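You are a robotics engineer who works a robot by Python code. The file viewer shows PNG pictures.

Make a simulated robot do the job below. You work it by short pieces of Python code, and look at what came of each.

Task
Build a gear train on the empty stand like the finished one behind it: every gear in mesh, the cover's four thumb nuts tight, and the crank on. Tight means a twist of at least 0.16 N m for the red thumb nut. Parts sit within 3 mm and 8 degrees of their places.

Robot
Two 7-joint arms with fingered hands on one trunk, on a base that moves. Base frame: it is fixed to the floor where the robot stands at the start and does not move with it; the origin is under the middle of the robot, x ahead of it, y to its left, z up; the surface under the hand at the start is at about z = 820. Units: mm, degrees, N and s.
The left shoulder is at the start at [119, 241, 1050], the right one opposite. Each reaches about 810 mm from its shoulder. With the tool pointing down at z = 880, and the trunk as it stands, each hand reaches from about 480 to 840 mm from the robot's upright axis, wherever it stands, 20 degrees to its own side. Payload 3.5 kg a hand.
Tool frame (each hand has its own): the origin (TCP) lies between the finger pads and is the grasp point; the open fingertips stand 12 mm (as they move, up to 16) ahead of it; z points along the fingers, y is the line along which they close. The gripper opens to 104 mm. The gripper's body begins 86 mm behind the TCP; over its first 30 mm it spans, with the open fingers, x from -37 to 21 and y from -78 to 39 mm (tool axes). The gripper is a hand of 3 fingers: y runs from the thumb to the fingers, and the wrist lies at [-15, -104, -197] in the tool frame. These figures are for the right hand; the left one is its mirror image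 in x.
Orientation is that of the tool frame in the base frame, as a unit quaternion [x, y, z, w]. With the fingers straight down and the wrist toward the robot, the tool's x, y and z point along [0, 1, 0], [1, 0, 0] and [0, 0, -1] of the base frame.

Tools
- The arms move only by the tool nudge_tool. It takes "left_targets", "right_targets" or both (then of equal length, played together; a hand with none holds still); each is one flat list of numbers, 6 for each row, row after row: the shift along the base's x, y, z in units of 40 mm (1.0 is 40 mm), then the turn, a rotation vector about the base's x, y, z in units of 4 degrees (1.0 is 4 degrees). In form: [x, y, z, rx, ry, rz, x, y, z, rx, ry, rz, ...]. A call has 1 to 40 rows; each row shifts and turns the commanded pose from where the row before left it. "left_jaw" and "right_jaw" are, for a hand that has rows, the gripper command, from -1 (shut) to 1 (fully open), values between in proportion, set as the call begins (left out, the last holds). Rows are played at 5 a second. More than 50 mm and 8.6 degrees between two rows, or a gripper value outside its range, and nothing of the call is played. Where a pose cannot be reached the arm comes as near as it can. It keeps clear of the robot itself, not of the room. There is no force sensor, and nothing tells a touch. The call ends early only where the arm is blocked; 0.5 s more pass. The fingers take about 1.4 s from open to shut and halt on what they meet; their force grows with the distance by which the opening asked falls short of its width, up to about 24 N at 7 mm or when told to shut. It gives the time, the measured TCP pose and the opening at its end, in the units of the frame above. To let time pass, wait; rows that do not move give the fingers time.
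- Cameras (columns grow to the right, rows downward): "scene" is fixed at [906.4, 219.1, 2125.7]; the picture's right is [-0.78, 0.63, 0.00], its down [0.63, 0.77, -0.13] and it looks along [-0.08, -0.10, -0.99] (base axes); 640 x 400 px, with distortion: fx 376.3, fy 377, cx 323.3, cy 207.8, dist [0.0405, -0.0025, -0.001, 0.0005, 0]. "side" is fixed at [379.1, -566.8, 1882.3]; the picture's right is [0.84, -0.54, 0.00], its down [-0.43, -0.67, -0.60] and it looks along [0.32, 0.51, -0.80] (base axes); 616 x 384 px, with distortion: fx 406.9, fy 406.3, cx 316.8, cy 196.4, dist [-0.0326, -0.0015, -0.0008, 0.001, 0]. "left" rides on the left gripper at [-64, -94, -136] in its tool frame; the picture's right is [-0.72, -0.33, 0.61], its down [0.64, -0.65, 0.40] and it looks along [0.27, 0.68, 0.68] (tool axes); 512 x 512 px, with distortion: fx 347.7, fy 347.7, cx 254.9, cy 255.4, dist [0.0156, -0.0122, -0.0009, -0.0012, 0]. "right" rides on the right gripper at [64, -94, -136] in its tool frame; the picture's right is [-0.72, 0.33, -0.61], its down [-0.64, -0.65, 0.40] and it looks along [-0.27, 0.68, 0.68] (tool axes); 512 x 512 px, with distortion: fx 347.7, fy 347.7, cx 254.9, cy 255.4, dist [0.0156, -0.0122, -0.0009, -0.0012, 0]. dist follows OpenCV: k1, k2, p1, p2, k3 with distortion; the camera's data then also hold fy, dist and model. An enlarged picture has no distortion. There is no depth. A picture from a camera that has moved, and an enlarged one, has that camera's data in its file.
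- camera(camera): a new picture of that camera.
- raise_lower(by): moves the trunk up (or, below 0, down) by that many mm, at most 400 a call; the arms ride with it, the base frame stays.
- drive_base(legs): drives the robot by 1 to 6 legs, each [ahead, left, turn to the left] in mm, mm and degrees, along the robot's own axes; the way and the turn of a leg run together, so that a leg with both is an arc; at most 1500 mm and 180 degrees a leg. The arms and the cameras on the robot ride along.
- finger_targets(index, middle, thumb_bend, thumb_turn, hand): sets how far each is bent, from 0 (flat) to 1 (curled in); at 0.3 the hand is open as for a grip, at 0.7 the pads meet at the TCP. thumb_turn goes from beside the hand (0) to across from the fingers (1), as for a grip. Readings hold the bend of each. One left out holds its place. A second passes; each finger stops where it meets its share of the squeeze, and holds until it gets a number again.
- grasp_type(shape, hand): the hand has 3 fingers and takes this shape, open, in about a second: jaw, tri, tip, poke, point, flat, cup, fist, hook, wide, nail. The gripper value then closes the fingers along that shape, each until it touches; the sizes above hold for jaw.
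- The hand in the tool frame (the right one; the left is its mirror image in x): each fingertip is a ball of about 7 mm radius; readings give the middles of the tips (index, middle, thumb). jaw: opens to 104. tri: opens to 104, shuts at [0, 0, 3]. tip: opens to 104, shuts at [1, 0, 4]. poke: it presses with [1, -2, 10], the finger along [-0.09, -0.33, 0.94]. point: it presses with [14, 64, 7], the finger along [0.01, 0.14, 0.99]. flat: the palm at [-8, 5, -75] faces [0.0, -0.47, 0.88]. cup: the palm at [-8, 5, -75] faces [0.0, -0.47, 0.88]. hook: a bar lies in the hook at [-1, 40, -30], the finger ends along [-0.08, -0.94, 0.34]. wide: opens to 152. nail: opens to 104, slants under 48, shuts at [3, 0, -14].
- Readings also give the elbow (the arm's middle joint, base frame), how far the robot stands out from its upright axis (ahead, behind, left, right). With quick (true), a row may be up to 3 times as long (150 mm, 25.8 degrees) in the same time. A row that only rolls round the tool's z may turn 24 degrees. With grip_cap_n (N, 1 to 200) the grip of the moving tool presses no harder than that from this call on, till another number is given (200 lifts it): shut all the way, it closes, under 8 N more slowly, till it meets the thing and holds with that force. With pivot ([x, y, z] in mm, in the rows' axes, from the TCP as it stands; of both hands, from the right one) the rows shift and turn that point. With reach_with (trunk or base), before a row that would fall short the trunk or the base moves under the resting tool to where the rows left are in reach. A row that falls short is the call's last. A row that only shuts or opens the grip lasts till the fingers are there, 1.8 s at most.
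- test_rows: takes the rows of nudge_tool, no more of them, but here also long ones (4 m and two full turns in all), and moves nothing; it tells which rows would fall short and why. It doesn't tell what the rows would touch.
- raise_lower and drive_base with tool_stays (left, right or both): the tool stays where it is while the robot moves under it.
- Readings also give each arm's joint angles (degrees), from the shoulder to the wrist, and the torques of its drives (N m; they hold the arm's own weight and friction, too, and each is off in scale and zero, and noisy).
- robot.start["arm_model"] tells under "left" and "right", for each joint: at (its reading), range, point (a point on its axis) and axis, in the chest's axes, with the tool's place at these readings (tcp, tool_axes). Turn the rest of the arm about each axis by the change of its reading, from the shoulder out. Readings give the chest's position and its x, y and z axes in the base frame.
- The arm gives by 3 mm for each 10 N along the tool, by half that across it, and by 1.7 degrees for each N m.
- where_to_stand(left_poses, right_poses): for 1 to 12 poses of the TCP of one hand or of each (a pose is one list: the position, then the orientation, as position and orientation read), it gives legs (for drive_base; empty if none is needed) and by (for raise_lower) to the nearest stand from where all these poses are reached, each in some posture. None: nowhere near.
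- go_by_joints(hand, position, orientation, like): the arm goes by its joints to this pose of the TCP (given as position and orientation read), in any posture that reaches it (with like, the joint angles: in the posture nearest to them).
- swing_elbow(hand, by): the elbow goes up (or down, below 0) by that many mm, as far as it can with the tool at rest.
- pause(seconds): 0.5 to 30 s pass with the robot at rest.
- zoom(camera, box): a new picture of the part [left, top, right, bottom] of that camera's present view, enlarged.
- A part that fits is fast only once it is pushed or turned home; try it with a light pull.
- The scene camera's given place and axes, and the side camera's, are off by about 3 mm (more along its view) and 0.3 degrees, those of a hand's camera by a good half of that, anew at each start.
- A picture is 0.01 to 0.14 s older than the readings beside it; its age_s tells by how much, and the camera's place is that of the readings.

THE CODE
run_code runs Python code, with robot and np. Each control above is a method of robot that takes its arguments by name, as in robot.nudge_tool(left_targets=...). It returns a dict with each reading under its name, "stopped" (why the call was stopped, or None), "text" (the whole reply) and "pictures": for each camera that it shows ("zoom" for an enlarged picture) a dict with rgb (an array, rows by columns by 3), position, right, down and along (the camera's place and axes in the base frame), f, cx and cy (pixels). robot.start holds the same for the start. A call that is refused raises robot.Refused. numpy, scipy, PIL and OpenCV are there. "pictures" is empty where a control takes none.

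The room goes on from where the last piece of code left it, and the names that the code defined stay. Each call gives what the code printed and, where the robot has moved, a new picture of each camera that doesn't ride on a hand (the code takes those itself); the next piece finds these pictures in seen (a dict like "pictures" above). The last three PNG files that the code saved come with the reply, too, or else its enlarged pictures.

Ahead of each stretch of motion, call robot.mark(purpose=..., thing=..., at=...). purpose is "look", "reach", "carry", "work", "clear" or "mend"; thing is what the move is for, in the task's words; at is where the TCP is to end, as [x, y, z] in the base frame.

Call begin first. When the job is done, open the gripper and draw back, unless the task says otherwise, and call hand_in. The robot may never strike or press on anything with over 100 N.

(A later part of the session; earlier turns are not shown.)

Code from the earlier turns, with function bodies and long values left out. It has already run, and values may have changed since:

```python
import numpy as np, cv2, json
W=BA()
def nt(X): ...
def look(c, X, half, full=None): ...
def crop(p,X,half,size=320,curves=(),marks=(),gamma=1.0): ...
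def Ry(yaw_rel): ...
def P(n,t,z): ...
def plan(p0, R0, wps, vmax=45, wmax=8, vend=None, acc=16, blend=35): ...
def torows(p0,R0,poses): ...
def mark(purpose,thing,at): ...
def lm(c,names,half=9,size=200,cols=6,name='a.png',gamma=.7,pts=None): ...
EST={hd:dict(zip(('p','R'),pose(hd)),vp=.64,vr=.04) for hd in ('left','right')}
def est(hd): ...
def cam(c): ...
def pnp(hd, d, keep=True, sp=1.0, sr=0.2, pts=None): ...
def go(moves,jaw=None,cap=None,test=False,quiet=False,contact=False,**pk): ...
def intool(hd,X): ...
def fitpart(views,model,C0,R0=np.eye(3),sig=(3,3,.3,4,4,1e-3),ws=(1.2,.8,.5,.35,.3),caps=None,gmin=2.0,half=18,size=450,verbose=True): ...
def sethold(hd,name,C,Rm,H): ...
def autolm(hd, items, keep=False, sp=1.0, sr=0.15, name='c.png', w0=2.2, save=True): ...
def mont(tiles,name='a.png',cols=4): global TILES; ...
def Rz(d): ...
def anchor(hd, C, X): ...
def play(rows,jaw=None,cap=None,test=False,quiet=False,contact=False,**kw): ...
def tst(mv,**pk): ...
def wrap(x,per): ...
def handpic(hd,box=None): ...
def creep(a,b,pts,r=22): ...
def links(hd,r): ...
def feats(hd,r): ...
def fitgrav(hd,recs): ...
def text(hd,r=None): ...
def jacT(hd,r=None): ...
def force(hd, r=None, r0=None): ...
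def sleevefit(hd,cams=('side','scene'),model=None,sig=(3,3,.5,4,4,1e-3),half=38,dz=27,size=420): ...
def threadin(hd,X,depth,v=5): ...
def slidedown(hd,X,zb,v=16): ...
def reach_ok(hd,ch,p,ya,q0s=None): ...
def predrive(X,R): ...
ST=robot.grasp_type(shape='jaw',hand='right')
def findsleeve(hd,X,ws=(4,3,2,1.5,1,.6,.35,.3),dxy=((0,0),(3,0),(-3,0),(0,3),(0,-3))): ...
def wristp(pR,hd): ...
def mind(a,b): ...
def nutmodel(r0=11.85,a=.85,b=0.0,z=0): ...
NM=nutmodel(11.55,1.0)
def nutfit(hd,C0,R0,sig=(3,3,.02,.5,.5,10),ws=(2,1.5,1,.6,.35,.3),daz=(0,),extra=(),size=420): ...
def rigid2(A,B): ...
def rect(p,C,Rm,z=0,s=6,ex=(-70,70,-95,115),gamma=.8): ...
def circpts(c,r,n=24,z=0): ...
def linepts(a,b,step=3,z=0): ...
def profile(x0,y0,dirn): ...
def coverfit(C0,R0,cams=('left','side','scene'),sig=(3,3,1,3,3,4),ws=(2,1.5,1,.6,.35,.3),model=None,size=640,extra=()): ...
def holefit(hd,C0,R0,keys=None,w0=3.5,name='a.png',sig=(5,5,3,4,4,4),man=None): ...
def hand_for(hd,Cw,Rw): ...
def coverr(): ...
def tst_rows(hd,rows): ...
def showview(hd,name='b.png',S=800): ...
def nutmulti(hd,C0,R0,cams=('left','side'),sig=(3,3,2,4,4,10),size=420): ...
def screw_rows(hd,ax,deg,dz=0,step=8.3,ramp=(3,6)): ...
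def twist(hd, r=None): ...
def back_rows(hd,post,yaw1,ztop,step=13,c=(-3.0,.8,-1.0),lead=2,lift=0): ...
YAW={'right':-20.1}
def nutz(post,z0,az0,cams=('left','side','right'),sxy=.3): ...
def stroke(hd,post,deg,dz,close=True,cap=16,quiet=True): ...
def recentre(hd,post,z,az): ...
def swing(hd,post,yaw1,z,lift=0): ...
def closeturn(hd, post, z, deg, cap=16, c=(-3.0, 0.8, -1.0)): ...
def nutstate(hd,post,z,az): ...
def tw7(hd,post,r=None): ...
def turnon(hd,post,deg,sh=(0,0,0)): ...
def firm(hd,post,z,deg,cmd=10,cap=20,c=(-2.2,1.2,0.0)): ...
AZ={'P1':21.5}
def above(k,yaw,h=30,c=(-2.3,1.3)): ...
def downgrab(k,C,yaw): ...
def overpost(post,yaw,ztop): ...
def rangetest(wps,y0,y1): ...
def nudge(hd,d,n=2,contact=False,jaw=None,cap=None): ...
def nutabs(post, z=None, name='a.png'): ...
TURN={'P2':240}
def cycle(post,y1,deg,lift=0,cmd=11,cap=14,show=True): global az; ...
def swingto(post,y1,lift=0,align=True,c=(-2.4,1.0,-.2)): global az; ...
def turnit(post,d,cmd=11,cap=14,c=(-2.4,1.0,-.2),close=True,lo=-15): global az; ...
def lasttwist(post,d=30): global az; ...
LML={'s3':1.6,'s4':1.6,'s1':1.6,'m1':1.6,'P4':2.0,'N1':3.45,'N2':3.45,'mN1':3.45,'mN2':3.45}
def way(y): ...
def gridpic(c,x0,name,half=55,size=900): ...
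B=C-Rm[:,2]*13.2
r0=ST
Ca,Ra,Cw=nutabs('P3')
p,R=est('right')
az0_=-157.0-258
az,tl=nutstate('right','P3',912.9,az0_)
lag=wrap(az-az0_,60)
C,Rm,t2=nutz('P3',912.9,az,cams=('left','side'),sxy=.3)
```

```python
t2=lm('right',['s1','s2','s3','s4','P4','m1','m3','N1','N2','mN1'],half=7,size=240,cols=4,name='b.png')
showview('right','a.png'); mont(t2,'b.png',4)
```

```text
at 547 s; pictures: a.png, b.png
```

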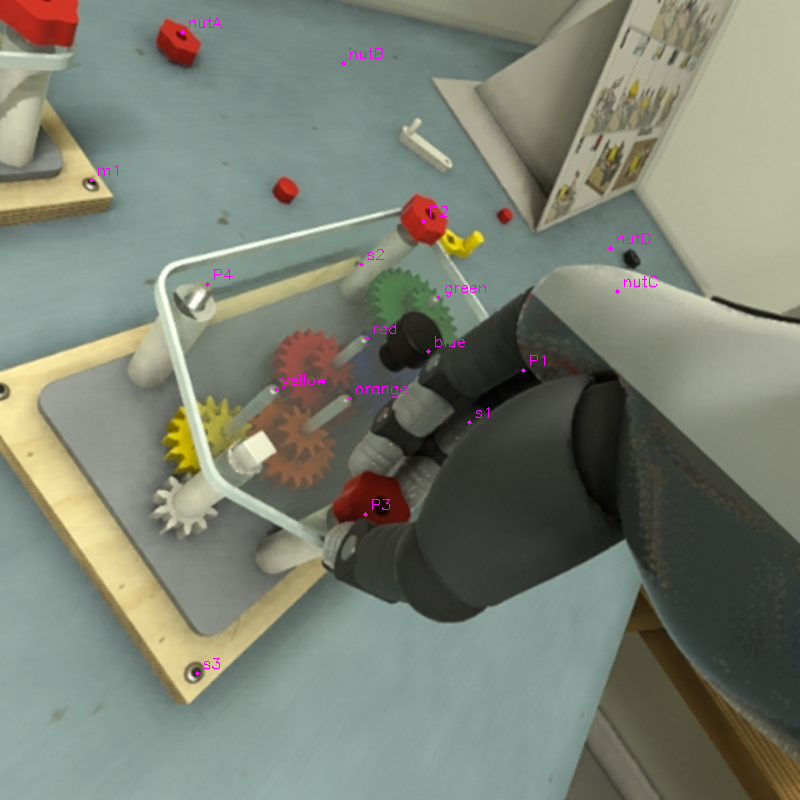

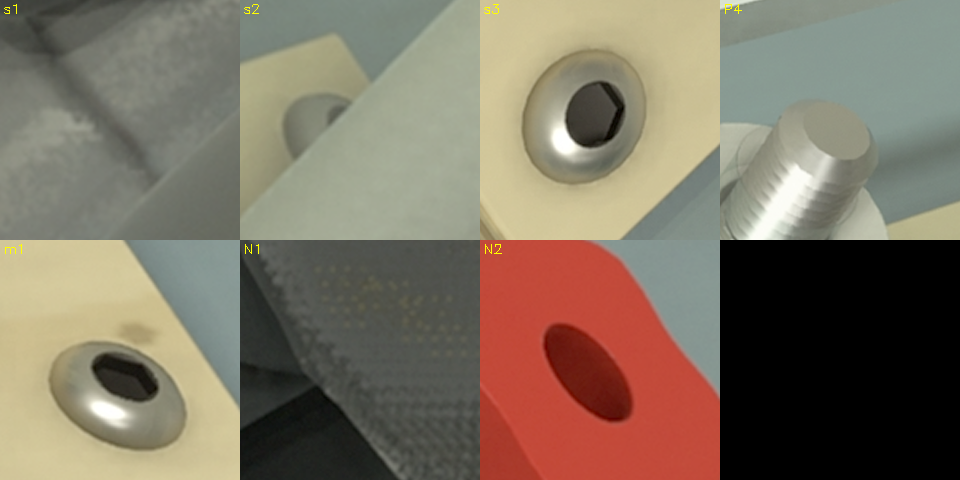

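```python
pnp('right',{'s3':(595,114),'P4':(836,130),'m1':(125,376),'N2':(588,372)},keep=False,sp=3,sr=.3)
def nutzr(post,z,az):
    X=np.array([*W[post][:2],z])
    C,Rm,tl=fitpart([look('right',X-[0,0,4],20)],NM,X,Rz(az),sig=(.3,.3,3,1,1,10),ws=(2,1.5,1,.6,.35,.3),half=18,size=420,verbose=False)
    print(post,'top z %.2f'%C[2],'xy off',(C-X)[:2],'in tool',intool('right',C),'reading - est z %.1f'%(ST['right_position'][2]-est('right')[0][2])); return C,tl
C,tl=nutzr('P3',912.9,az); mont(tl,'a.png',1)
```

```text
pnp right shift [-0.3   0.27  1.42  0.09 -0.03  0.07] sd [0.1  0.12 0.18 0.07 0.06 0.04] res mm 0.06 -> p [682.49 225.5  912.1 ] yaw -69.91 tilt 0.05
P3 top z 913.03 xy off [-0.08 -0.05] in tool [-2.27  1.39 -0.93] reading - est z 2.4
at 547 s; pictures: a.png
```

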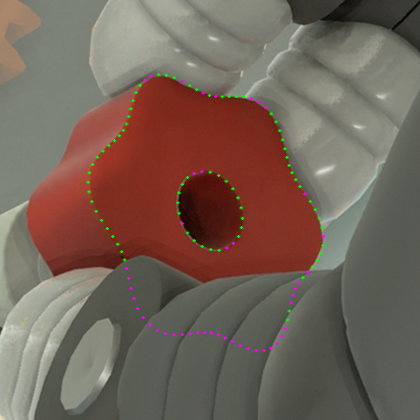

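```python
TPL={}
def keeptpl(key,hd,names,half=7):
    TPL[key]={}
    Cc=cam(hd)
    for k in names:
        im,(pp,A)=crop(look(hd,W[k],half+1,Cc),W[k],half,240,gamma=.7); TPL[key][k]=im[60:180,60:180].copy()
def tplfix(key,hd,half=7,sp=2,sr=.2):
    Cc=cam(hd); tl=[]; d={}
    for k,T in TPL[key].items():
        t=crop(look(hd,W[k],half+1,Cc),W[k],half,240,gamma=.7); m=cv2.matchTemplate(t[0],T,cv2.TM_CCOEFF_NORMED); j=np.unravel_index(m.argmax(),m.shape)
        if m.max()>.85 and 0<j[0]<120 and 0<j[1]<120: d[k]=(j[1]+60+240*len(tl),j[0]+60)
        tl.append(t)
    mont(tl,'/tmp/x.png',len(tl))
    if len(d)>=2: pnp(hd,d,keep=False,sp=sp,sr=sr)
    else: print('no fix',d)
keeptpl('P3end','right',['s3','P4','m1','N2']); p0=est('right')[0]; tplfix('P3end','right')
def swingto(post,y1,lift=0,c=(-2.4,1.0,-.2),op=36,zmin=0):
    global az
    z=913.7-TURN[post]/360; c=(c[0],c[1],max(c[2],zmin-z))
    mark('reach','thumb nut',[*W[post][:2],z+c[2]])
    play({'right':back_rows('right',post,y1,z,lift=lift,c=c)},{'right':op},quick=True,quiet=True,contact=True); YAW['right']=y1
    print('z est %.1f reading %.1f'%(est('right')[0][2],ST['right_position'][2]))
    az,t1=recentre('right',post,z,az); return t1
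tl=swingto('P3',180,lift=7,op=33,zmin=912.5)
t2=lm('right',['s1','s3','P4','N1','N2'],half=7,size=240,cols=4,name='b.png')
mont(tl,'a.png',1); mont(t2,'b.png',4)
```

```text
pnp right shift [0. 0. 0. 0. 0. 0.] sd [0.1  0.11 0.18 0.06 0.06 0.04] res mm 0.0 -> p [682.49 225.5  912.1 ] yaw -69.91 tilt 0.05
z est 912.8 reading 915.0
nut score 455 C [682.56 222.29 912.99] in tool [-1.42  0.49 -0.2 ] axis in tool [-0.    0.02 -1.  ] az -54.7
anchor right [-0.82  0.74  0.  ]
at 553 s; pictures: scene, side, a.png, b.png
```

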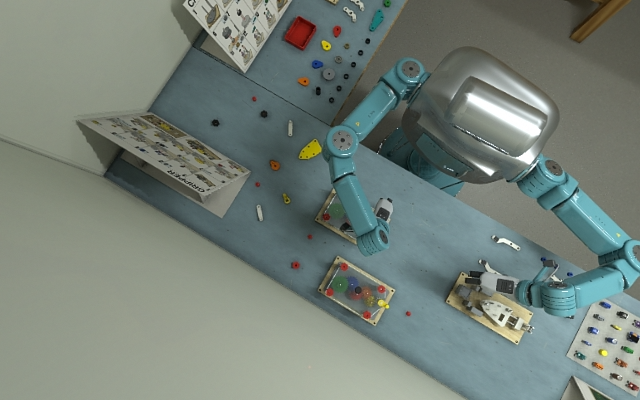

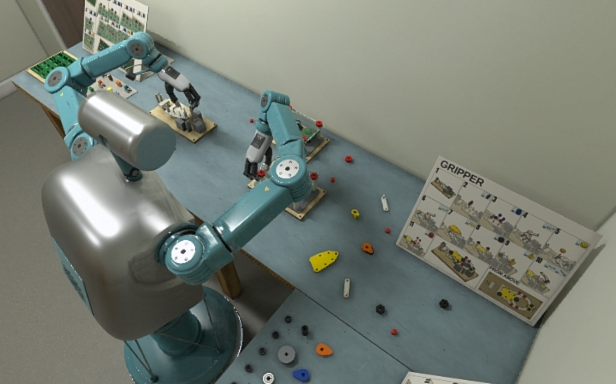

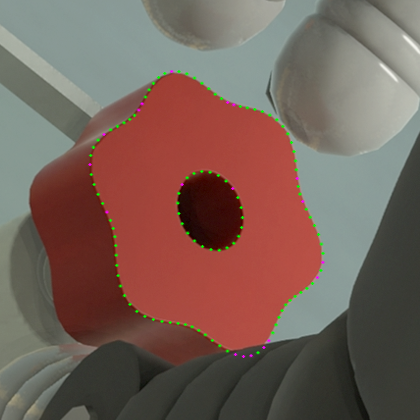

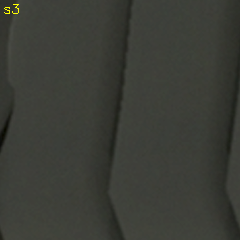

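```python
def turnit(post,d,cmd=11,cap=14,c=(-2.4,1.0,-.2),close=True,lo=-15,zmin=0):
    global az
    z=913.7-TURN[post]/360; c=(c[0],c[1],max(c[2],zmin-z)); mark('work','thumb nut',[*W[post][:2],z+c[2]-d/360])
    p,R=est('right'); a=np.array([*W[post][:2],z])-R@np.array(c) if close else p; pre=torows(p,R,[(a,R)]*3) if close else []
    EST['right']['p']=a; rows=screw_rows('right',W[post],-d,-d/360,ramp=(3,6) if d>60 else (3,5)); EST['right']['p']=p
    play({'right':list(pre)+list(rows)},{'right':cmd} if close else None,cap,contact=True,quiet=True); YAW['right']-=d
    print('yaw',round(YAW['right'],1),'open',ST['right_grip_width'],'F,Mz',twist('right'),ST['right_fingertips'],'z',ST['right_position'][2],est('right')[0][2].round(1))
    a1=az; az,t2=nutstate('right',post,z-d/360,az-d); lag=(az-(a1-d)-lo)%60+lo
    if d<55: lag=(az-(a1-d)-(d-56))%60+(d-56)
    TURN[post]+=d-lag; az=a1-d+lag
    print('turned %.1f of %.0f, total %.0f'%(d-lag,d,TURN[post]))
    return t2
tl=turnit('P3',250,zmin=912.4)
tplfix('P3end','right'); C,t2=nutzr('P3',913.7-TURN['P3']/360,az)
mont(tl+t2,'a.png',2)
```

```text
yaw -70 open 15.9 F,Mz [-3.36 -3.91  0.72  0.  ] [[6.0, 10.9, 2.8], [-11.0, 16.1, 3.6], [-1.3, -16.2, 3.5]] z 914.4 912.1
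nut score 236 C [679.07 222.03 912.29] in tool [-5.08  0.03 -0.2 ] axis in tool [ 0.01  0.02 -1.  ] az 67.6
   nut az 67.6, relative to hand -2.6
turned 237.7 of 250, total 495
pnp right shift [ 2.52  1.08  0.25  0.32 -0.06  0.16] sd [0.1  0.11 0.17 0.07 0.06 0.04] res mm 0.06 -> p [685.45 226.42 912.34] yaw -69.84 tilt 0.32
P3 top z 912.44 xy off [-0.13 -0.02] in tool [-5.13  0.11 -0.13] reading - est z 2.1
at 560 s; pictures: scene, side, a.png
```

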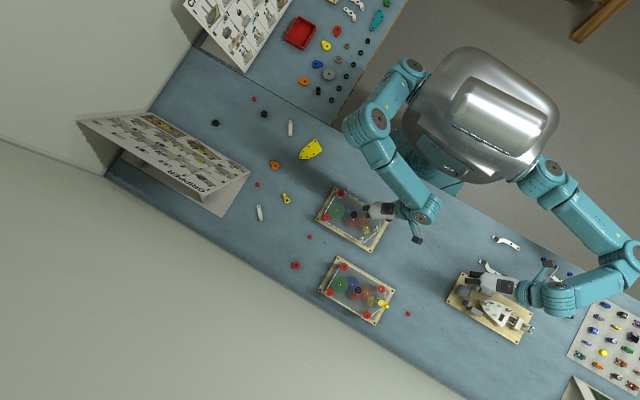

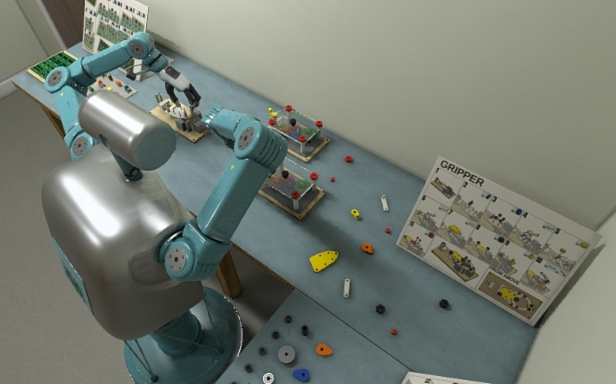

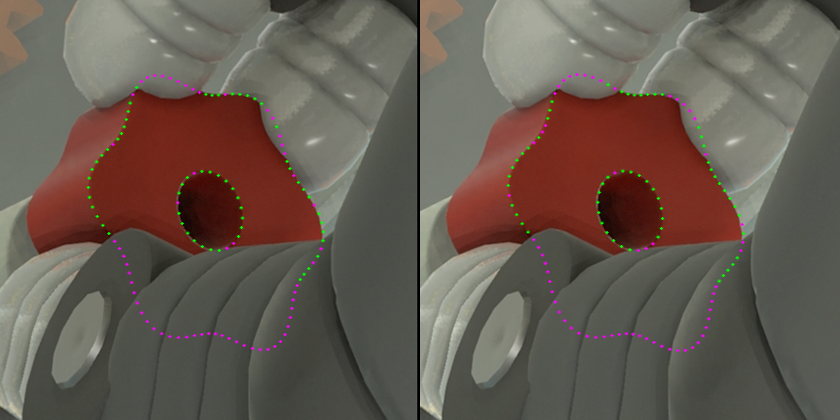

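```python
def cyc3(d=250,**kw):
    tl=swingto('P3',180,lift=7,op=33,zmin=912.4,c=(-1.8,1.2,-.2))
    e=ST['right_position'][2]-2.2-est('right')[0][2]; EST['right']['p'][2]+=.3*e
    tl+=turnit('P3',d,zmin=912.4,c=(-1.8,1.2,-.2),**kw)
    if abs(YAW['right']+70)<1:
        p0=est('right')[0]; tplfix('P3end','right'); C,t2=nutzr('P3',913.7-TURN['P3']/360,az); EST['right']['p'][:2]=.5*(p0[:2]+est('right')[0][:2])
    return tl
EST['right']['p'][:2]-=[1.3,.9]
tl=cyc3()
if ST['right_grip_width']>14.5 and abs(ST['right_fingertips'][2][0])<3: tl+=cyc3()
mont(tl,'a.png',4)
```

```text
z est 912.4 reading 914.3
nut score 476 C [682.36 223.59 912.33] in tool [-2.11  0.42  0.07] axis in tool [-0.01  0.02 -1.  ] az 66.2
anchor right [-0.62 -0.56  0.  ]
yaw -70 open 18.4 F,Mz [-1.59 -2.51  2.06 -0.01] [[6.2, 15.8, 3.6], [-11.7, 15.4, 4.4], [1.7, -15.7, 3.7]] z 913.0 911.7
nut score 260 C [682.25 223.78 911.63] in tool [-0.92  0.95  0.07] axis in tool [ 0.    0.02 -1.  ] az -177.9
   nut az -177.9, relative to hand -8.2
turned 244.2 of 250, total 739
pnp right shift [-0.61 -0.62  0.26 -0.21 -0.02 -0.34] sd [0.1  0.11 0.18 0.06 0.06 0.04] res mm 0.04 -> p [681.73 224.49 911.96] yaw -70.34 tilt 0.21
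P3 top z 911.64 xy off [-0.02 -0.04] in tool [-0.97  1.14  0.32] reading - est z 1.0
z est 912.4 reading 913.9
nut score 494 C [681.54 222.39 911.65] in tool [-1.28  1.61  0.75] axis in tool [-0.01  0.02 -1.  ] az -178.0
anchor right [0.2  0.63 0.  ]
yaw -70 open 15.2 F,Mz [-2.16 -3.68  0.85 -0.05] [[5.8, 15.1, 4.2], [-10.6, 15.2, 4.1], [-0.5, -15.9, 2.7]] z 913.8 911.7
nut score 248 C [682.   223.36 910.95] in tool [-1.39  1.11  0.75] axis in tool [-0.01  0.03 -1.  ] az -61.4
   nut az -61.4, relative to hand -11.7
turned 243.4 of 250, total 982
pnp right shift [-0.4  -0.11  0.37  0.02  0.14 -0.36] sd [0.1  0.11 0.18 0.06 0.06 0.04] res mm 0.04 -> p [681.94 225.   912.07] yaw -70.36 tilt 0.14
P3 top z 910.97 xy off [-0.11 -0.02] in tool [-1.51  1.33  1.1 ] reading - est z 1.7
at 589 s; pictures: scene, side, a.png
```

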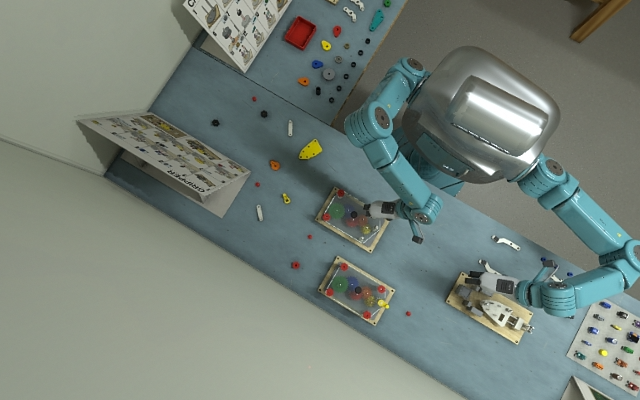

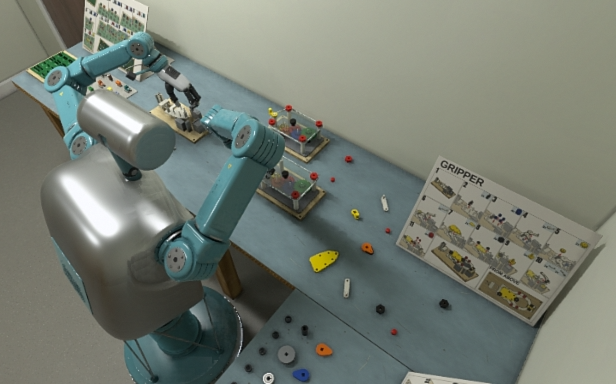

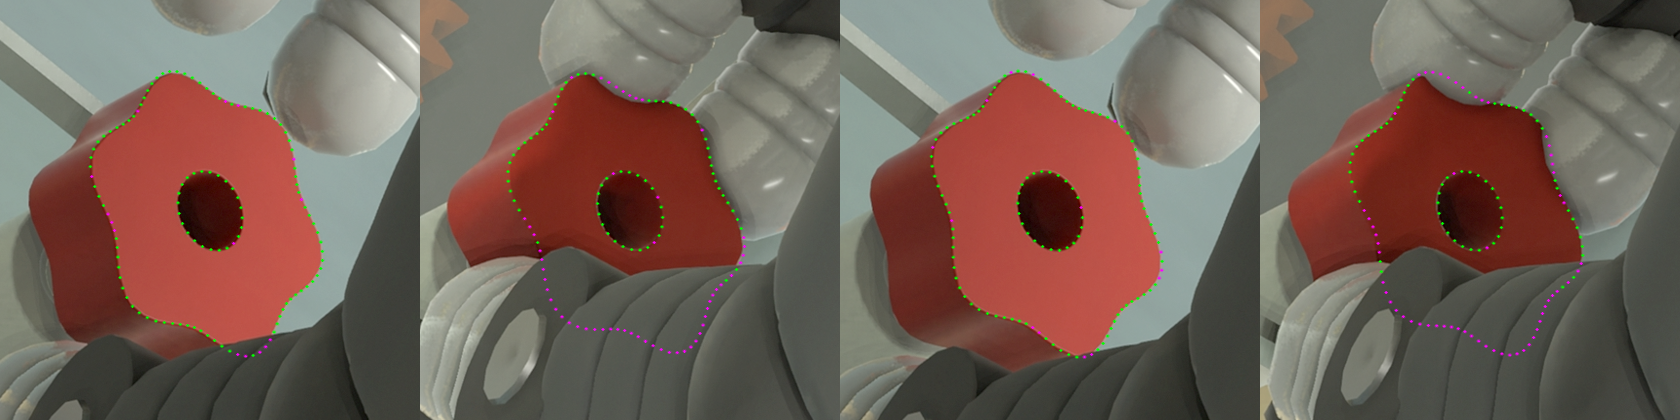

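```python
def cyc3(d=250,zmin=912.1,**kw):
    tl=swingto('P3',180,lift=7,op=33,zmin=zmin,c=(-2.0,1.2,-.2))
    e=ST['right_position'][2]-1.7-est('right')[0][2]; EST['right']['p'][2]+=.3*e
    tl+=turnit('P3',d,zmin=zmin,c=(-2.0,1.2,-.2),**kw)
    if abs(YAW['right']+70)<1:
        p0=est('right')[0]; tplfix('P3end','right'); C,t2=nutzr('P3',913.7-TURN['P3']/360,az); EST['right']['p'][:2]=.5*(p0[:2]+est('right')[0][:2])
    return tl
tl=cyc3()
mont(tl,'a.png',4)
```

```text
z est 912.1 reading 915.0
nut score 460 C [681.86 222.58 910.97] in tool [-1.54  1.24  1.13] axis in tool [-0.01  0.03 -1.  ] az -62.1
anchor right [-0.12  0.45  0.  ]
yaw -70 open 16.9 F,Mz [-2.38 -3.21  4.5  -0.06] [[6.2, 14.1, 4.1], [-11.3, 14.1, 3.9], [0.7, -15.0, 2.4]] z 914.1 911.4
nut score 259 C [681.93 224.31 910.28] in tool [-1.02  0.34  1.13] axis in tool [-0.01  0.01 -1.  ] az 48.9
   nut az 48.9, relative to hand -21.4
turned 249.0 of 250, total 1231
pnp right shift [-0.29 -1.01  0.47 -0.17  0.16 -0.2 ] sd [0.1  0.11 0.18 0.06 0.06 0.04] res mm 0.04 -> p [682.2  224.22 911.87] yaw -70.20 tilt 0.23
P3 top z 910.37 xy off [-0.05 -0.02] in tool [-1.17  0.6   1.51] reading - est z 2.2
at 603 s; pictures: scene, side, a.png
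```

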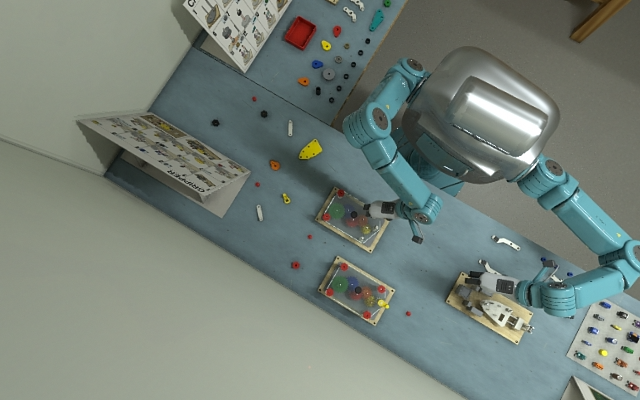

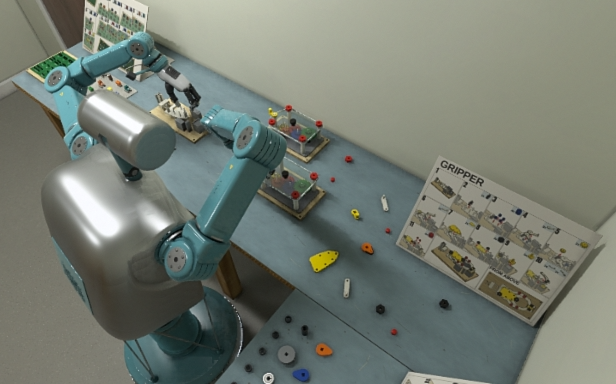

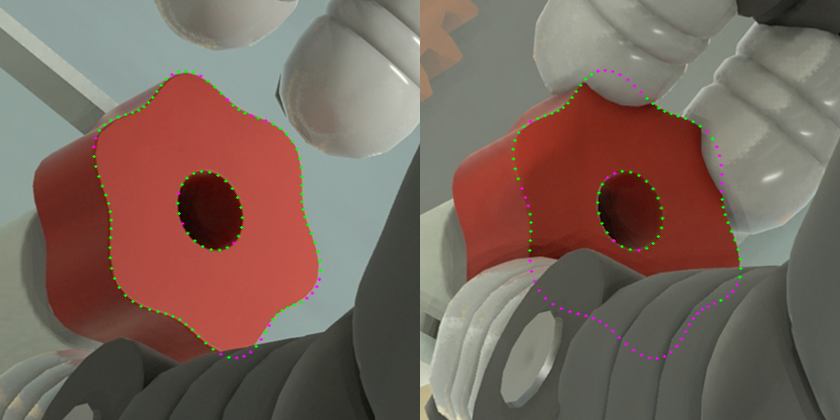

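```python
tl=cyc3(200,zmin=911.7)
tl+=turnit('P3',50,close=False,cap=14)
p0=est('right')[0]; tplfix('P3end','right'); C,t2=nutzr('P3',913.7-TURN['P3']/360,az); EST['right']['p'][:2]=.5*(p0[:2]+est('right')[0][:2])
mont(tl,'a.png',4)
```

```text
z est 911.7 reading 915.1
nut score 508 C [681.8  221.57 910.28] in tool [-0.61  1.65  1.42] axis in tool [-0.01  0.02 -1.  ] az 48.8
anchor right [-0.06  1.46  0.  ]
yaw -20 open 17.3 F,Mz [ 0.05 -7.68  2.74 -0.07] [[7.2, 13.7, 4.5], [-10.5, 15.9, 4.4], [0.3, -15.5, 2.3]] z 913.7 911.1
nut score 290 C [681.6  222.46 909.72] in tool [-2.57  1.06  1.42] axis in tool [ 0.    0.01 -1.  ] az -144.5
   nut az -144.5, relative to hand -24.7
turned 193.3 of 200, total 1424
yaw -70 open 17.5 F,Mz [-2.65 -7.77  0.31 -0.06] [[7.6, 11.6, 3.0], [-10.5, 15.9, 4.4], [-0.5, -17.0, 2.9]] z 912.6 911.0
nut score 254 C [679.99 222.78 909.6 ] in tool [-3.49  0.26  1.4 ] axis in tool [-0.    0.01 -1.  ] az 173.8
   nut az 173.8, relative to hand -16.5
turned 41.7 of 50, total 1466
pnp right shift [ 1.6   0.68  0.67  0.28 -0.39  0.26] sd [0.1  0.11 0.18 0.07 0.06 0.04] res mm 0.05 -> p [684.09 225.91 911.68] yaw -69.74 tilt 0.48
P3 top z 909.70 xy off [-0.09 -0.01] in tool [-3.76  0.62  1.94] reading - est z 0.9
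at 618 s; pictures: scene, side, a.png
```

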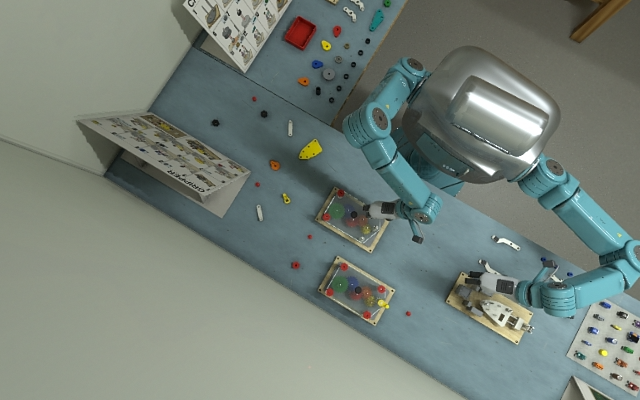

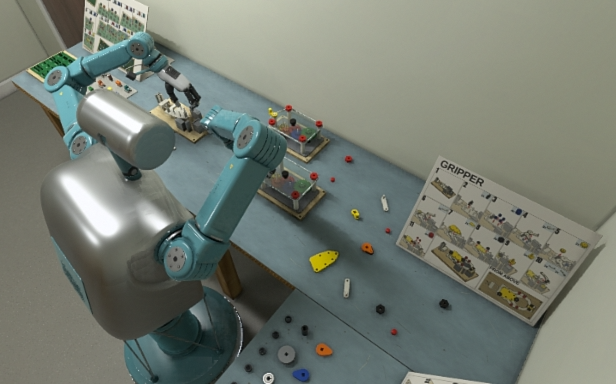

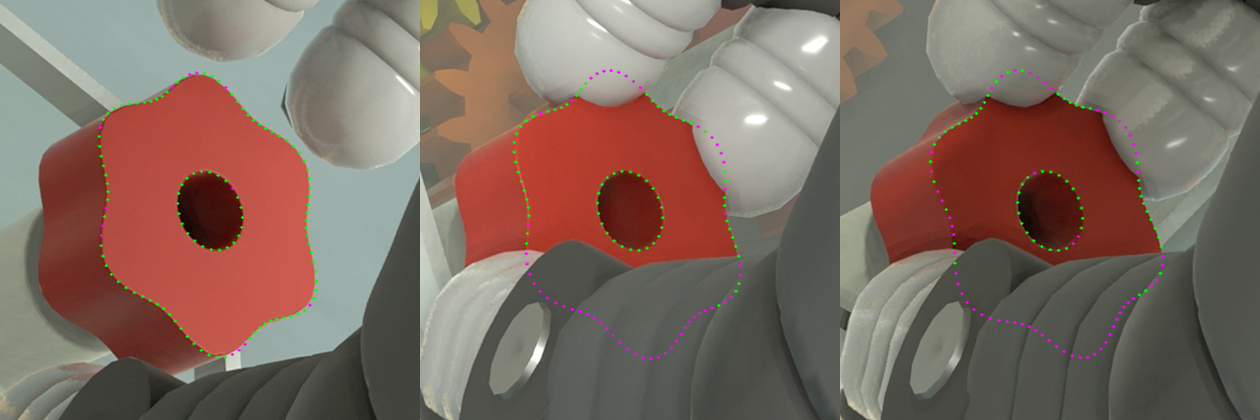

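```python
tl=swingto('P3',-17,op=31,c=(-1.5,1.0,0.2))
tl+=turnit('P3',53,cmd=9,cap=20,c=(-1.5,1.0,0.2))
mont(tl,'a.png',4)
```

```text
z est 909.8 reading 912.5
nut score 432 C [682.03 225.7  909.63] in tool [1.15 1.44 0.2 ] axis in tool [-0.01  0.01 -1.  ] az 174.2
anchor right [-0.29 -2.67  0.  ]
yaw -70 open 17.9 F,Mz [-1.49 -3.51  2.23 -0.15] [[6.9, 14.8, 2.5], [-11.0, 15.8, 4.2], [-2.8, -15.2, 2.5]] z 909.5 909.7
nut score 276 C [681.84 221.66 909.48] in tool [-2.31  2.11  0.2 ] axis in tool [-0.01  0.02 -1.  ] az 134.0
   nut az 134.0, relative to hand 3.7
turned 40.2 of 53, total 1506
at 624 s; pictures: scene, side, a.png
```

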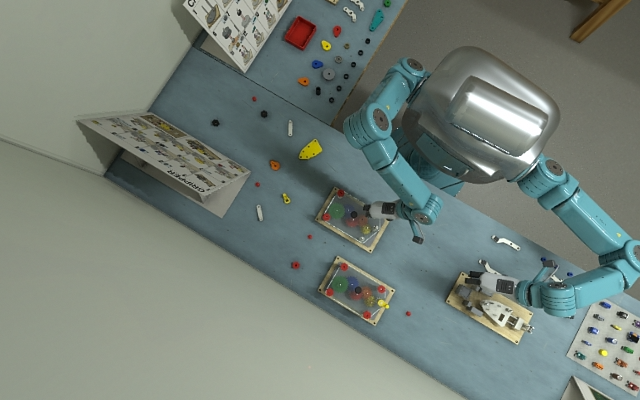

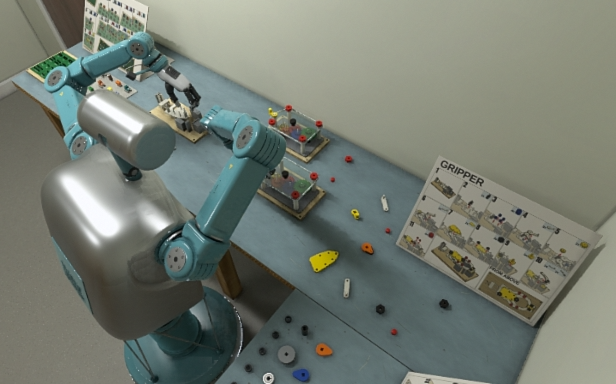

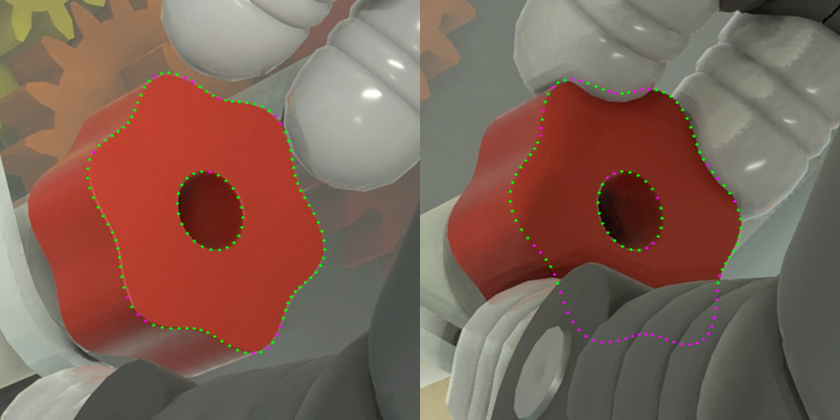

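```python
p0=est('right')[0]; tplfix('P3end','right'); C,t2=nutzr('P3',913.7-TURN['P3']/360,az); EST['right']['p'][:2]=p0[:2]
tl=swingto('P3',-20,op=31,c=(-1.5,1.2,0.2))
tl+=turnit('P3',50,cmd=8,cap=24,c=(-1.5,1.2,0.2))
mont(tl,'a.png',4)
```

```text
pnp right shift [-0.2   1.47  0.24 -0.23  0.13  0.1 ] sd [0.1  0.11 0.18 0.06 0.06 0.04] res mm 0.07 -> p [682.04 226.23 909.92] yaw -69.90 tilt 0.26
P3 top z 909.61 xy off [-0.09 -0.02] in tool [-2.38  2.2   0.32] reading - est z -0.4
z est 909.7 reading 911.6
nut score 429 C [681.84 223.96 909.52] in tool [-0.57  1.31  0.2 ] axis in tool [-0.    0.01 -1.  ] az 134.6
anchor right [-0.1  -0.93  0.  ]
yaw -70 open 15.3 F,Mz [-11.9   -7.61   2.63  -0.07] [[5.6, 10.0, 2.3], [-11.7, 15.7, 4.4], [7.5, -8.5, 0.4]] z 911.7 909.6
nut score 74 C [680.9  221.82 909.38] in tool [-2.92  1.58  0.2 ] axis in tool [-0.  0. -1.] az 80.2
   nut az 80.2, relative to hand 9.9
turned 54.4 of 50, total 1561
at 630 s; pictures: scene, side, a.png
```

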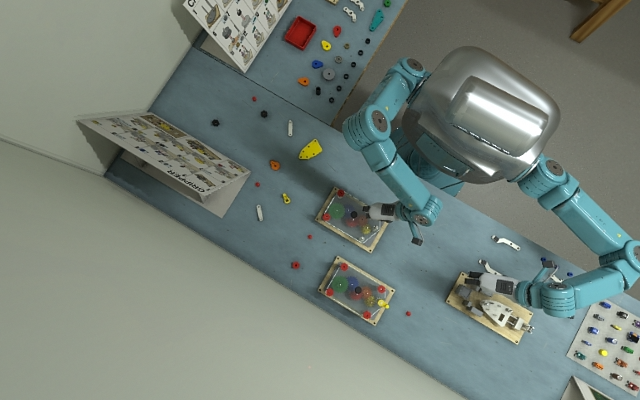

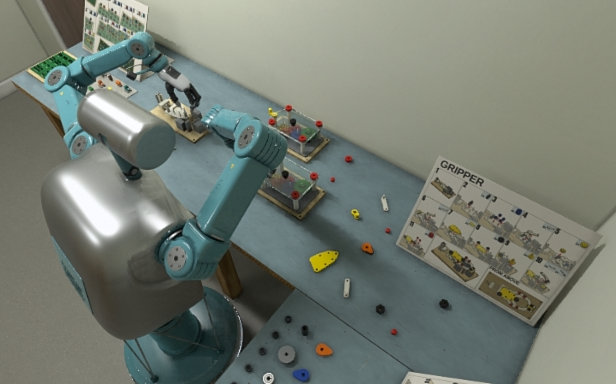

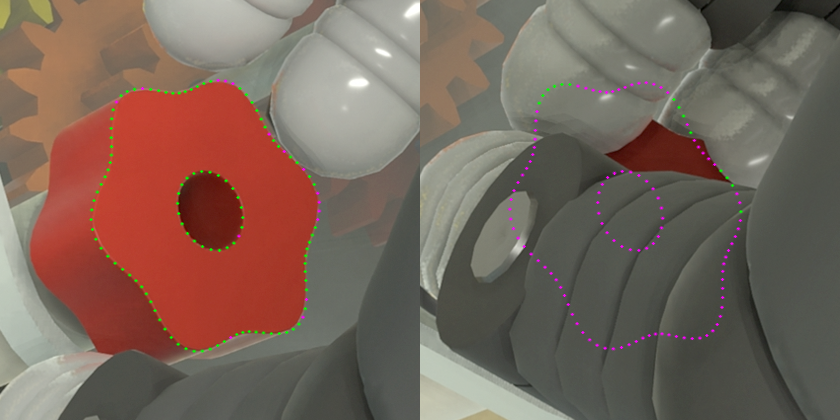

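```python
TURN['P3']=1505.5; az=134.6-15
tl=swingto('P3',-25,op=33,c=(-1.2,1.2,0.2))
az,t2=nutstate('right','P3',909.5,az-10)
d=(134.6-az+5)%60-5; print('turned',d); TURN['P3']+=d; az=134.6-d
mont(tl+t2,'a.png',4)
```

```text
z est 909.7 reading 910.8
nut score 406 C [682.38 222.   909.52] in tool [-2.17  1.92  0.2 ] axis in tool [-0.01  0.   -1.  ] az 119.8
anchor right [-0.64  1.03  0.  ]
nut score 421 C [681.75 223.01 909.5 ] in tool [-2.18  1.93  0.22] axis in tool [-0.01  0.01 -1.  ] az 119.8
   nut az 119.8, relative to hand 4.5
turned 14.815516290141517
at 632 s; pictures: scene, side, a.png
```

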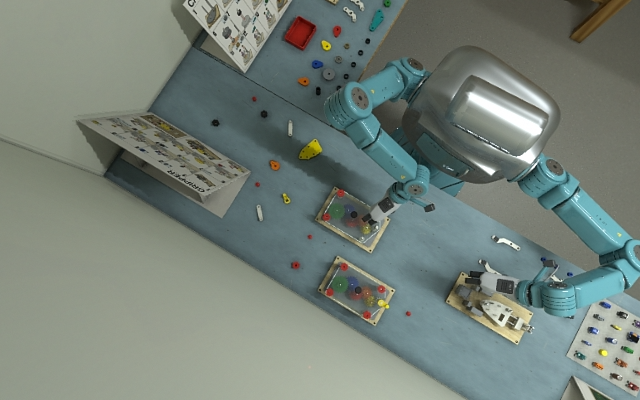

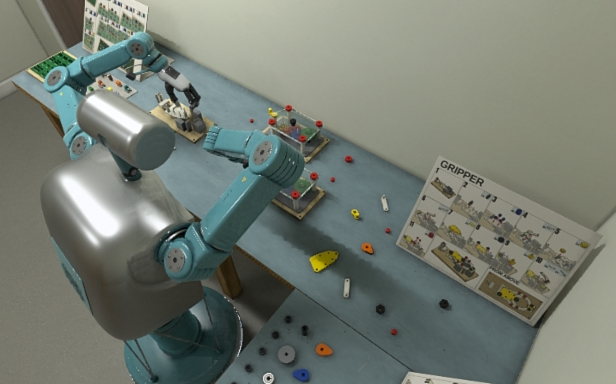

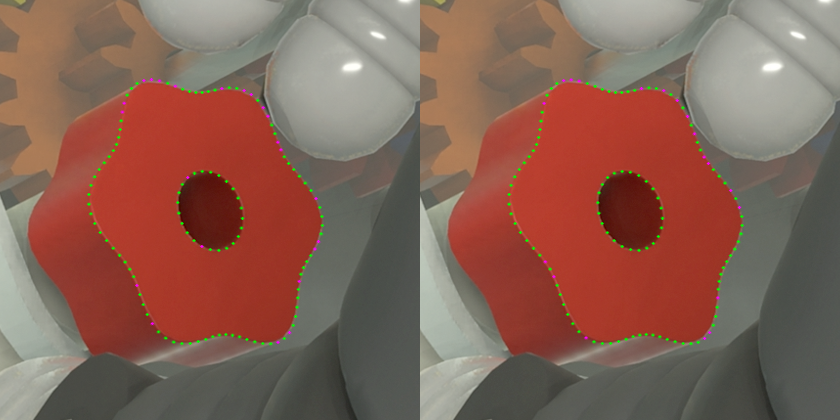

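```python
tl=turnit('P3',32,cmd=8,cap=22,c=(-1.0,1.2,0.2))
mont(tl,'a.png',4)
```

```text
yaw -57 open 17.1 F,Mz [-0.83 -6.75  3.53 -0.23] [[6.7, 13.2, 2.5], [-10.9, 16.4, 3.3], [-6.5, -14.9, 2.0]] z 911.3 909.6
nut score 287 C [680.76 220.57 909.39] in tool [-3.55  1.88  0.2 ] axis in tool [-0.01  0.01 -1.  ] az 116.3
   nut az 116.3, relative to hand -26.9
turned 3.5 of 32, total 1524
at 635 s; pictures: scene, side, a.png
```

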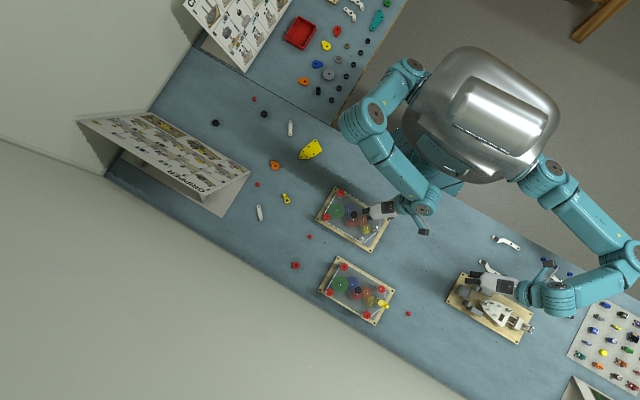

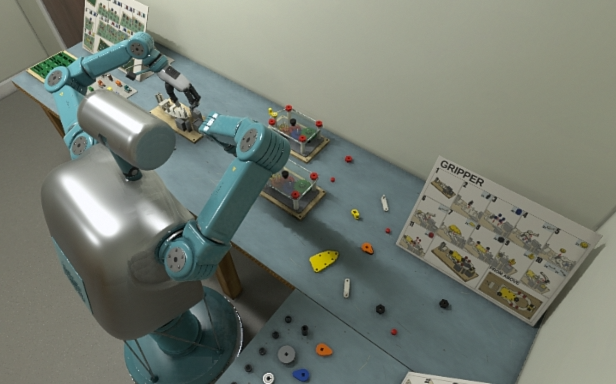

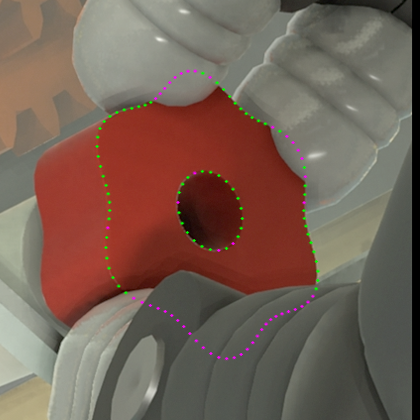

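```python
AZ['P3']=az; W['N3']=np.array([*W['P3'][:2],909.5])
p,R=est('right'); a,Ra=above('nutA',13)
wps=[(p+[0,0,34],R,20),(P(870,-135,942),Ry(-10)),(a+[0,0,22],Ra),(a,Ra,20)]
rows=[np.zeros(6)]*3+torows(p,R,plan(p,R,wps)); print(len(rows),tst_rows('right',rows))
print([nt(x[0]).round().tolist() for x in plan(p,R,wps)])
mark('reach','thumb nut',a-[0,0,30])
play({'right':rows},{'right':36}); YAW['right']=13
C,Rm,tl=nutfit('right',W['nutA'],Rz(AZ['nutA']),ws=(3,2,1.5,1,.6,.35,.3))
autolm('left',LML,w0=3.5,save=False)
C2,Rm2,t2=nutz('P3',909.3,az,cams=('left','side'),sxy=.1)
mont(tl+t2,'a.png',3)
```

```text
17 ok
[[717.0, -25.0, 917.0], [717.0, -25.0, 936.0], [730.0, -35.0, 943.0], [752.0, -50.0, 943.0], [777.0, -69.0, 943.0], [803.0, -87.0, 943.0], [828.0, -105.0, 942.0], [853.0, -123.0, 942.0], [884.0, -138.0, 934.0], [922.0, -150.0, 917.0], [960.0, -160.0, 900.0], [987.0, -168.0, 886.0], [993.0, -170.0, 869.0], [993.0, -170.0, 862.0]]
right t=639.5 est [991.61 183.84 861.51] nt [ 993.95 -170.74] yaw 12.8 reading-pred [ 1.48 -0.08  1.07] [-0.15  0.21 -0.33] open 35.7 tips [[6.4, 25.0, 3.2], [-10.6, 25.0, 3.8], [0.9, -25.7, 2.3]] 
   q [112.4, 18.4, -104.6, 47.0, 97.7, -48.5, 8.9] tau [12.06, 0.11, 5.42, -1.05, 0.01, 0.87, 0.09] elbow [ 625. -274. 1079.] 
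nut score 356 C [992.49 182.73 832.55] in tool [-1.4   0.21 28.97] axis in tool [-0. -0. -1.] az 33.1
pnp left shift [-0.52 -0.46 -0.52 -0.06 -0.09  0.08] sd [0.27 0.18 0.33 0.03 0.04 0.03] res mm 0.34 -> p [581.96 561.35 984.06] yaw -69.68 tilt 0.12
P3 nut top z 909.80 xy off [-0.22 -0.1 ] az 56.5 tilt [0.   0.01] 599
at 639 s; pictures: scene, side, a.png
```

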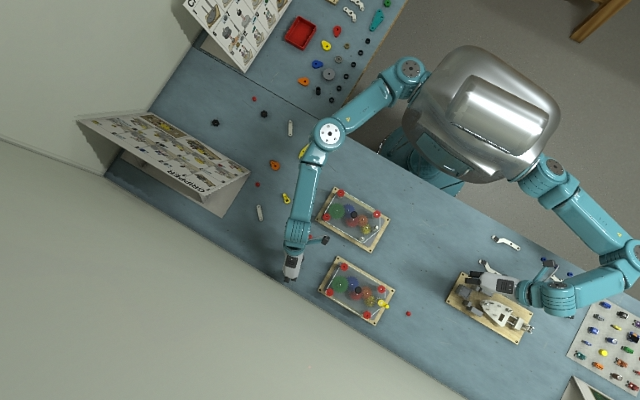

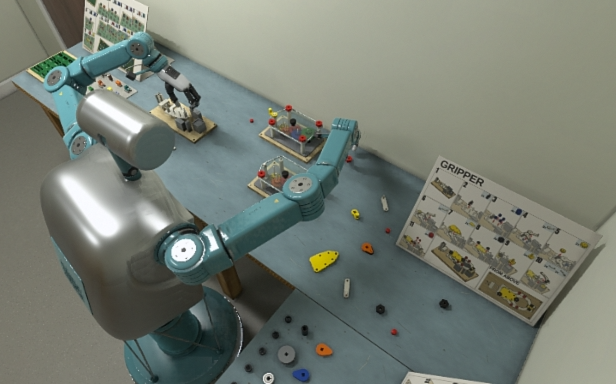

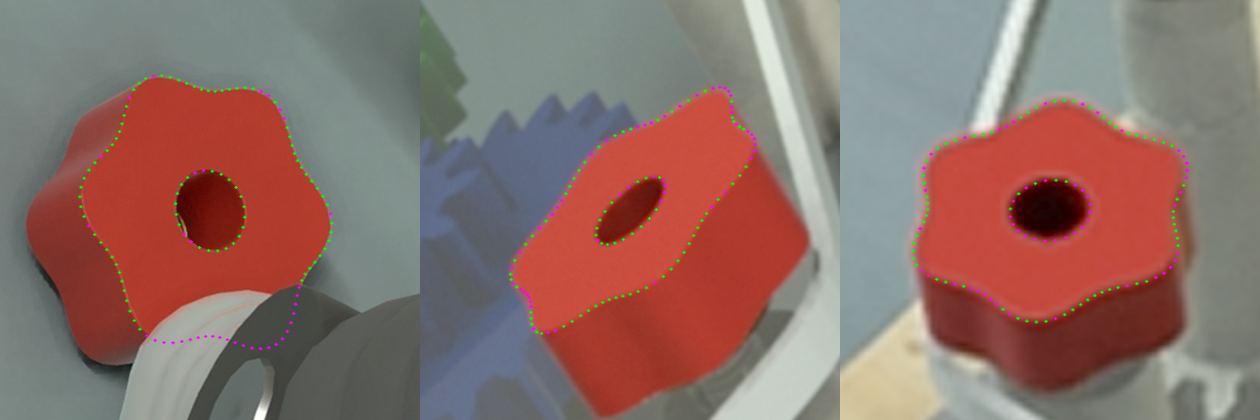

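```python
C3,R3,tl=downgrab('nutA',C,13)
mont(tl,'a.png',2)
if C3 is not None:
    sethold('right','nut',C3,R3,13.2); p,R=est('right')
    def way(y): return [(p+[0,0,30],R,20),(P(935,-160,925),Ry(35)),(P(860,-100,945),Ry(.7*y)),(P(812,-34,938),Ry(y-4)),(*overpost('P4',y,921),22)]
    for y in (140,145,150,155): print(y,tst({'right':way(y)}))
    for y1 in (-95,-110,-120): print(y1,rangetest(way(145),145,y1))
    print([nt(x[0]).round().tolist() for x in plan(p,R,way(148))])
```

```text
anchor right [0.58 0.34 0.  ]
nut score 401 C [992.97 183.02 832.55] in tool [-1.83  1.48 -0.76] axis in tool [-0.01  0.01 -1.  ] az 33.0
right t=642.3 est [990.65 183.84 831.95] nt [ 993.05 -170.41] yaw 13.0 reading-pred [ 0.44 -0.32  1.91] [-0.06 -0.02  0.02] open 18.2 tips [[6.5, 13.1, 4.5], [-10.7, 14.0, 4.0], [-0.3, -17.5, 2.3]] 
   q [109.6, 19.2, -104.8, 48.5, 95.5, -45.5, 10.1] tau [12.2, -0.25, 5.64, -1.15, 0.07, 0.74, 0.07] elbow [ 625. -277. 1064.] 
nut score 304 C [992.69 181.41 832.55] in tool [-3.14  0.37 -0.6 ] axis in tool [-0.01  0.03 -1.  ] az 33.9
in tool: top [-3.14  0.37 -0.6 ] bottom [-2.96 -0.05 12.59]
140 ok
145 ok
150 ok
155 ok
-95 (23, 'ok')
-110 (23, 'ok')
-120 (24, 'ok')
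[[993.0, -170.0, 840.0], [992.0, -170.0, 859.0], [980.0, -168.0, 877.0], [960.0, -164.0, 898.0], [940.0, -160.0, 918.0], [928.0, -154.0, 927.0], [919.0, -147.0, 929.0], [911.0, -141.0, 931.0], [902.0, -134.0, 934.0], [893.0, -127.0, 936.0], [885.0, -120.0, 938.0], [876.0, -113.0, 941.0], [867.0, -106.0, 943.0], [858.0, -97.0, 944.0], [849.0, -85.0, 943.0], [840.0, -72.0, 942.0], [830.0, -59.0, 941.0], [821.0, -46.0, 939.0], [813.0, -36.0, 937.0], [809.0, -31.0, 927.0], [807.0, -30.0, 920.0]]
at 642 s; pictures: scene, side, a.png
```

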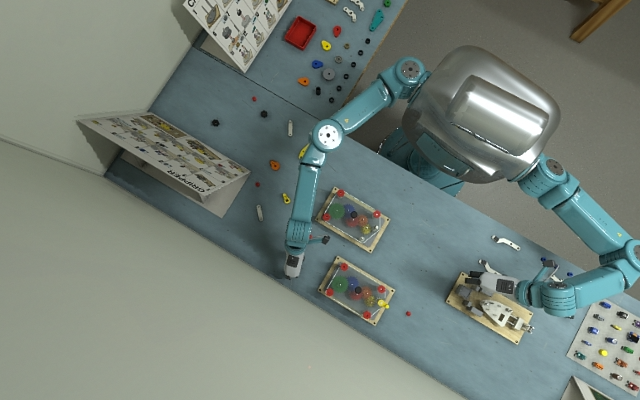

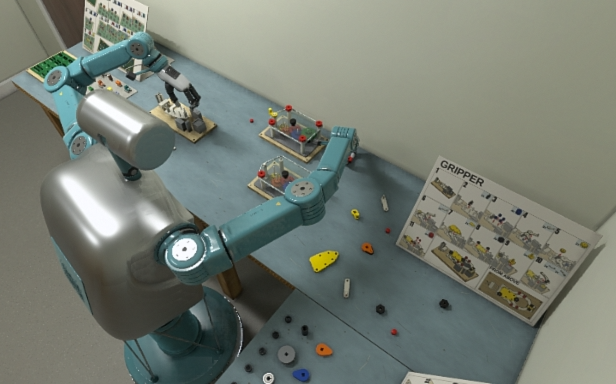

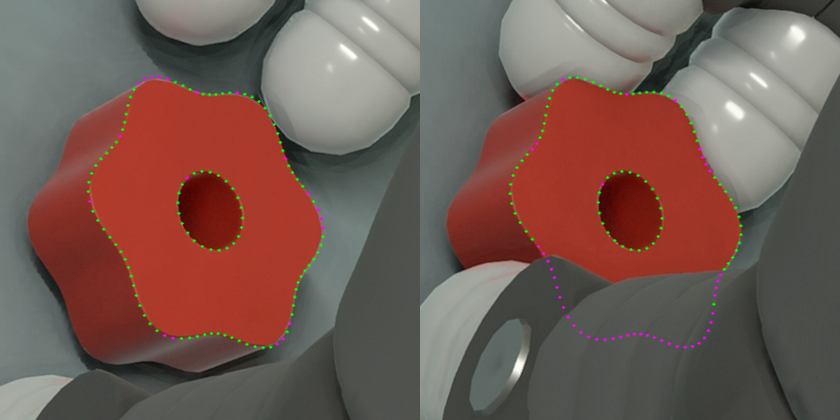

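```python
wps=way(150); mark('carry','thumb nut',wps[-1][0]-[0,0,7])
go({'right':wps}); YAW['right']=150
LML['N3']=3.45; LML.pop('P4')
autolm('left',LML,w0=3.0)
t2=lm('right',['s1','s2','s3','s4','m1','m3','N1','N2','N3','mN1'],half=7,size=240,cols=4,name='b.png')
Ca,Ra,Cw=nutabs('P4')
mont(t2,'b.png',4)
```

```text
right t=647.2 est [767.43 251.96 921.01] nt [807.21 -29.24] yaw 149.9 reading-pred [-1.56  1.91  3.1 ] [ 0.18  0.15 -0.15] open 17.8 tips [[6.5, 13.1, 4.5], [-10.7, 14.0, 4.0], [-0.3, -17.5, 2.3]] 
   q [111.5, -2.0, -83.3, 32.8, 121.9, -115.7, -112.5] tau [11.32, 0.62, 4.31, 0.93, 0.39, -0.25, 0.11] elbow [ 646. -168. 1082.] 
pnp left shift [ 0.72  0.4   1.35  0.15  0.15 -0.1 ] sd [0.22 0.2  0.36 0.04 0.04 0.03] res mm 0.41 -> p [582.68 561.75 985.4 ] yaw -69.78 tilt 0.09
nut score 332 C [767.87 255.72 921.61] in tool [-3.78  0.21 -0.6 ] axis in tool [-0.02  0.06 -1.  ] az 173.9
abs top [768.91 255.42 919.93] vs hand [ 1.04 -0.31 -1.69] scores [194, 69] bottom - post [1.54 0.26 4.11]
at 647 s; pictures: scene, side, c.png, a.png, b.png
```

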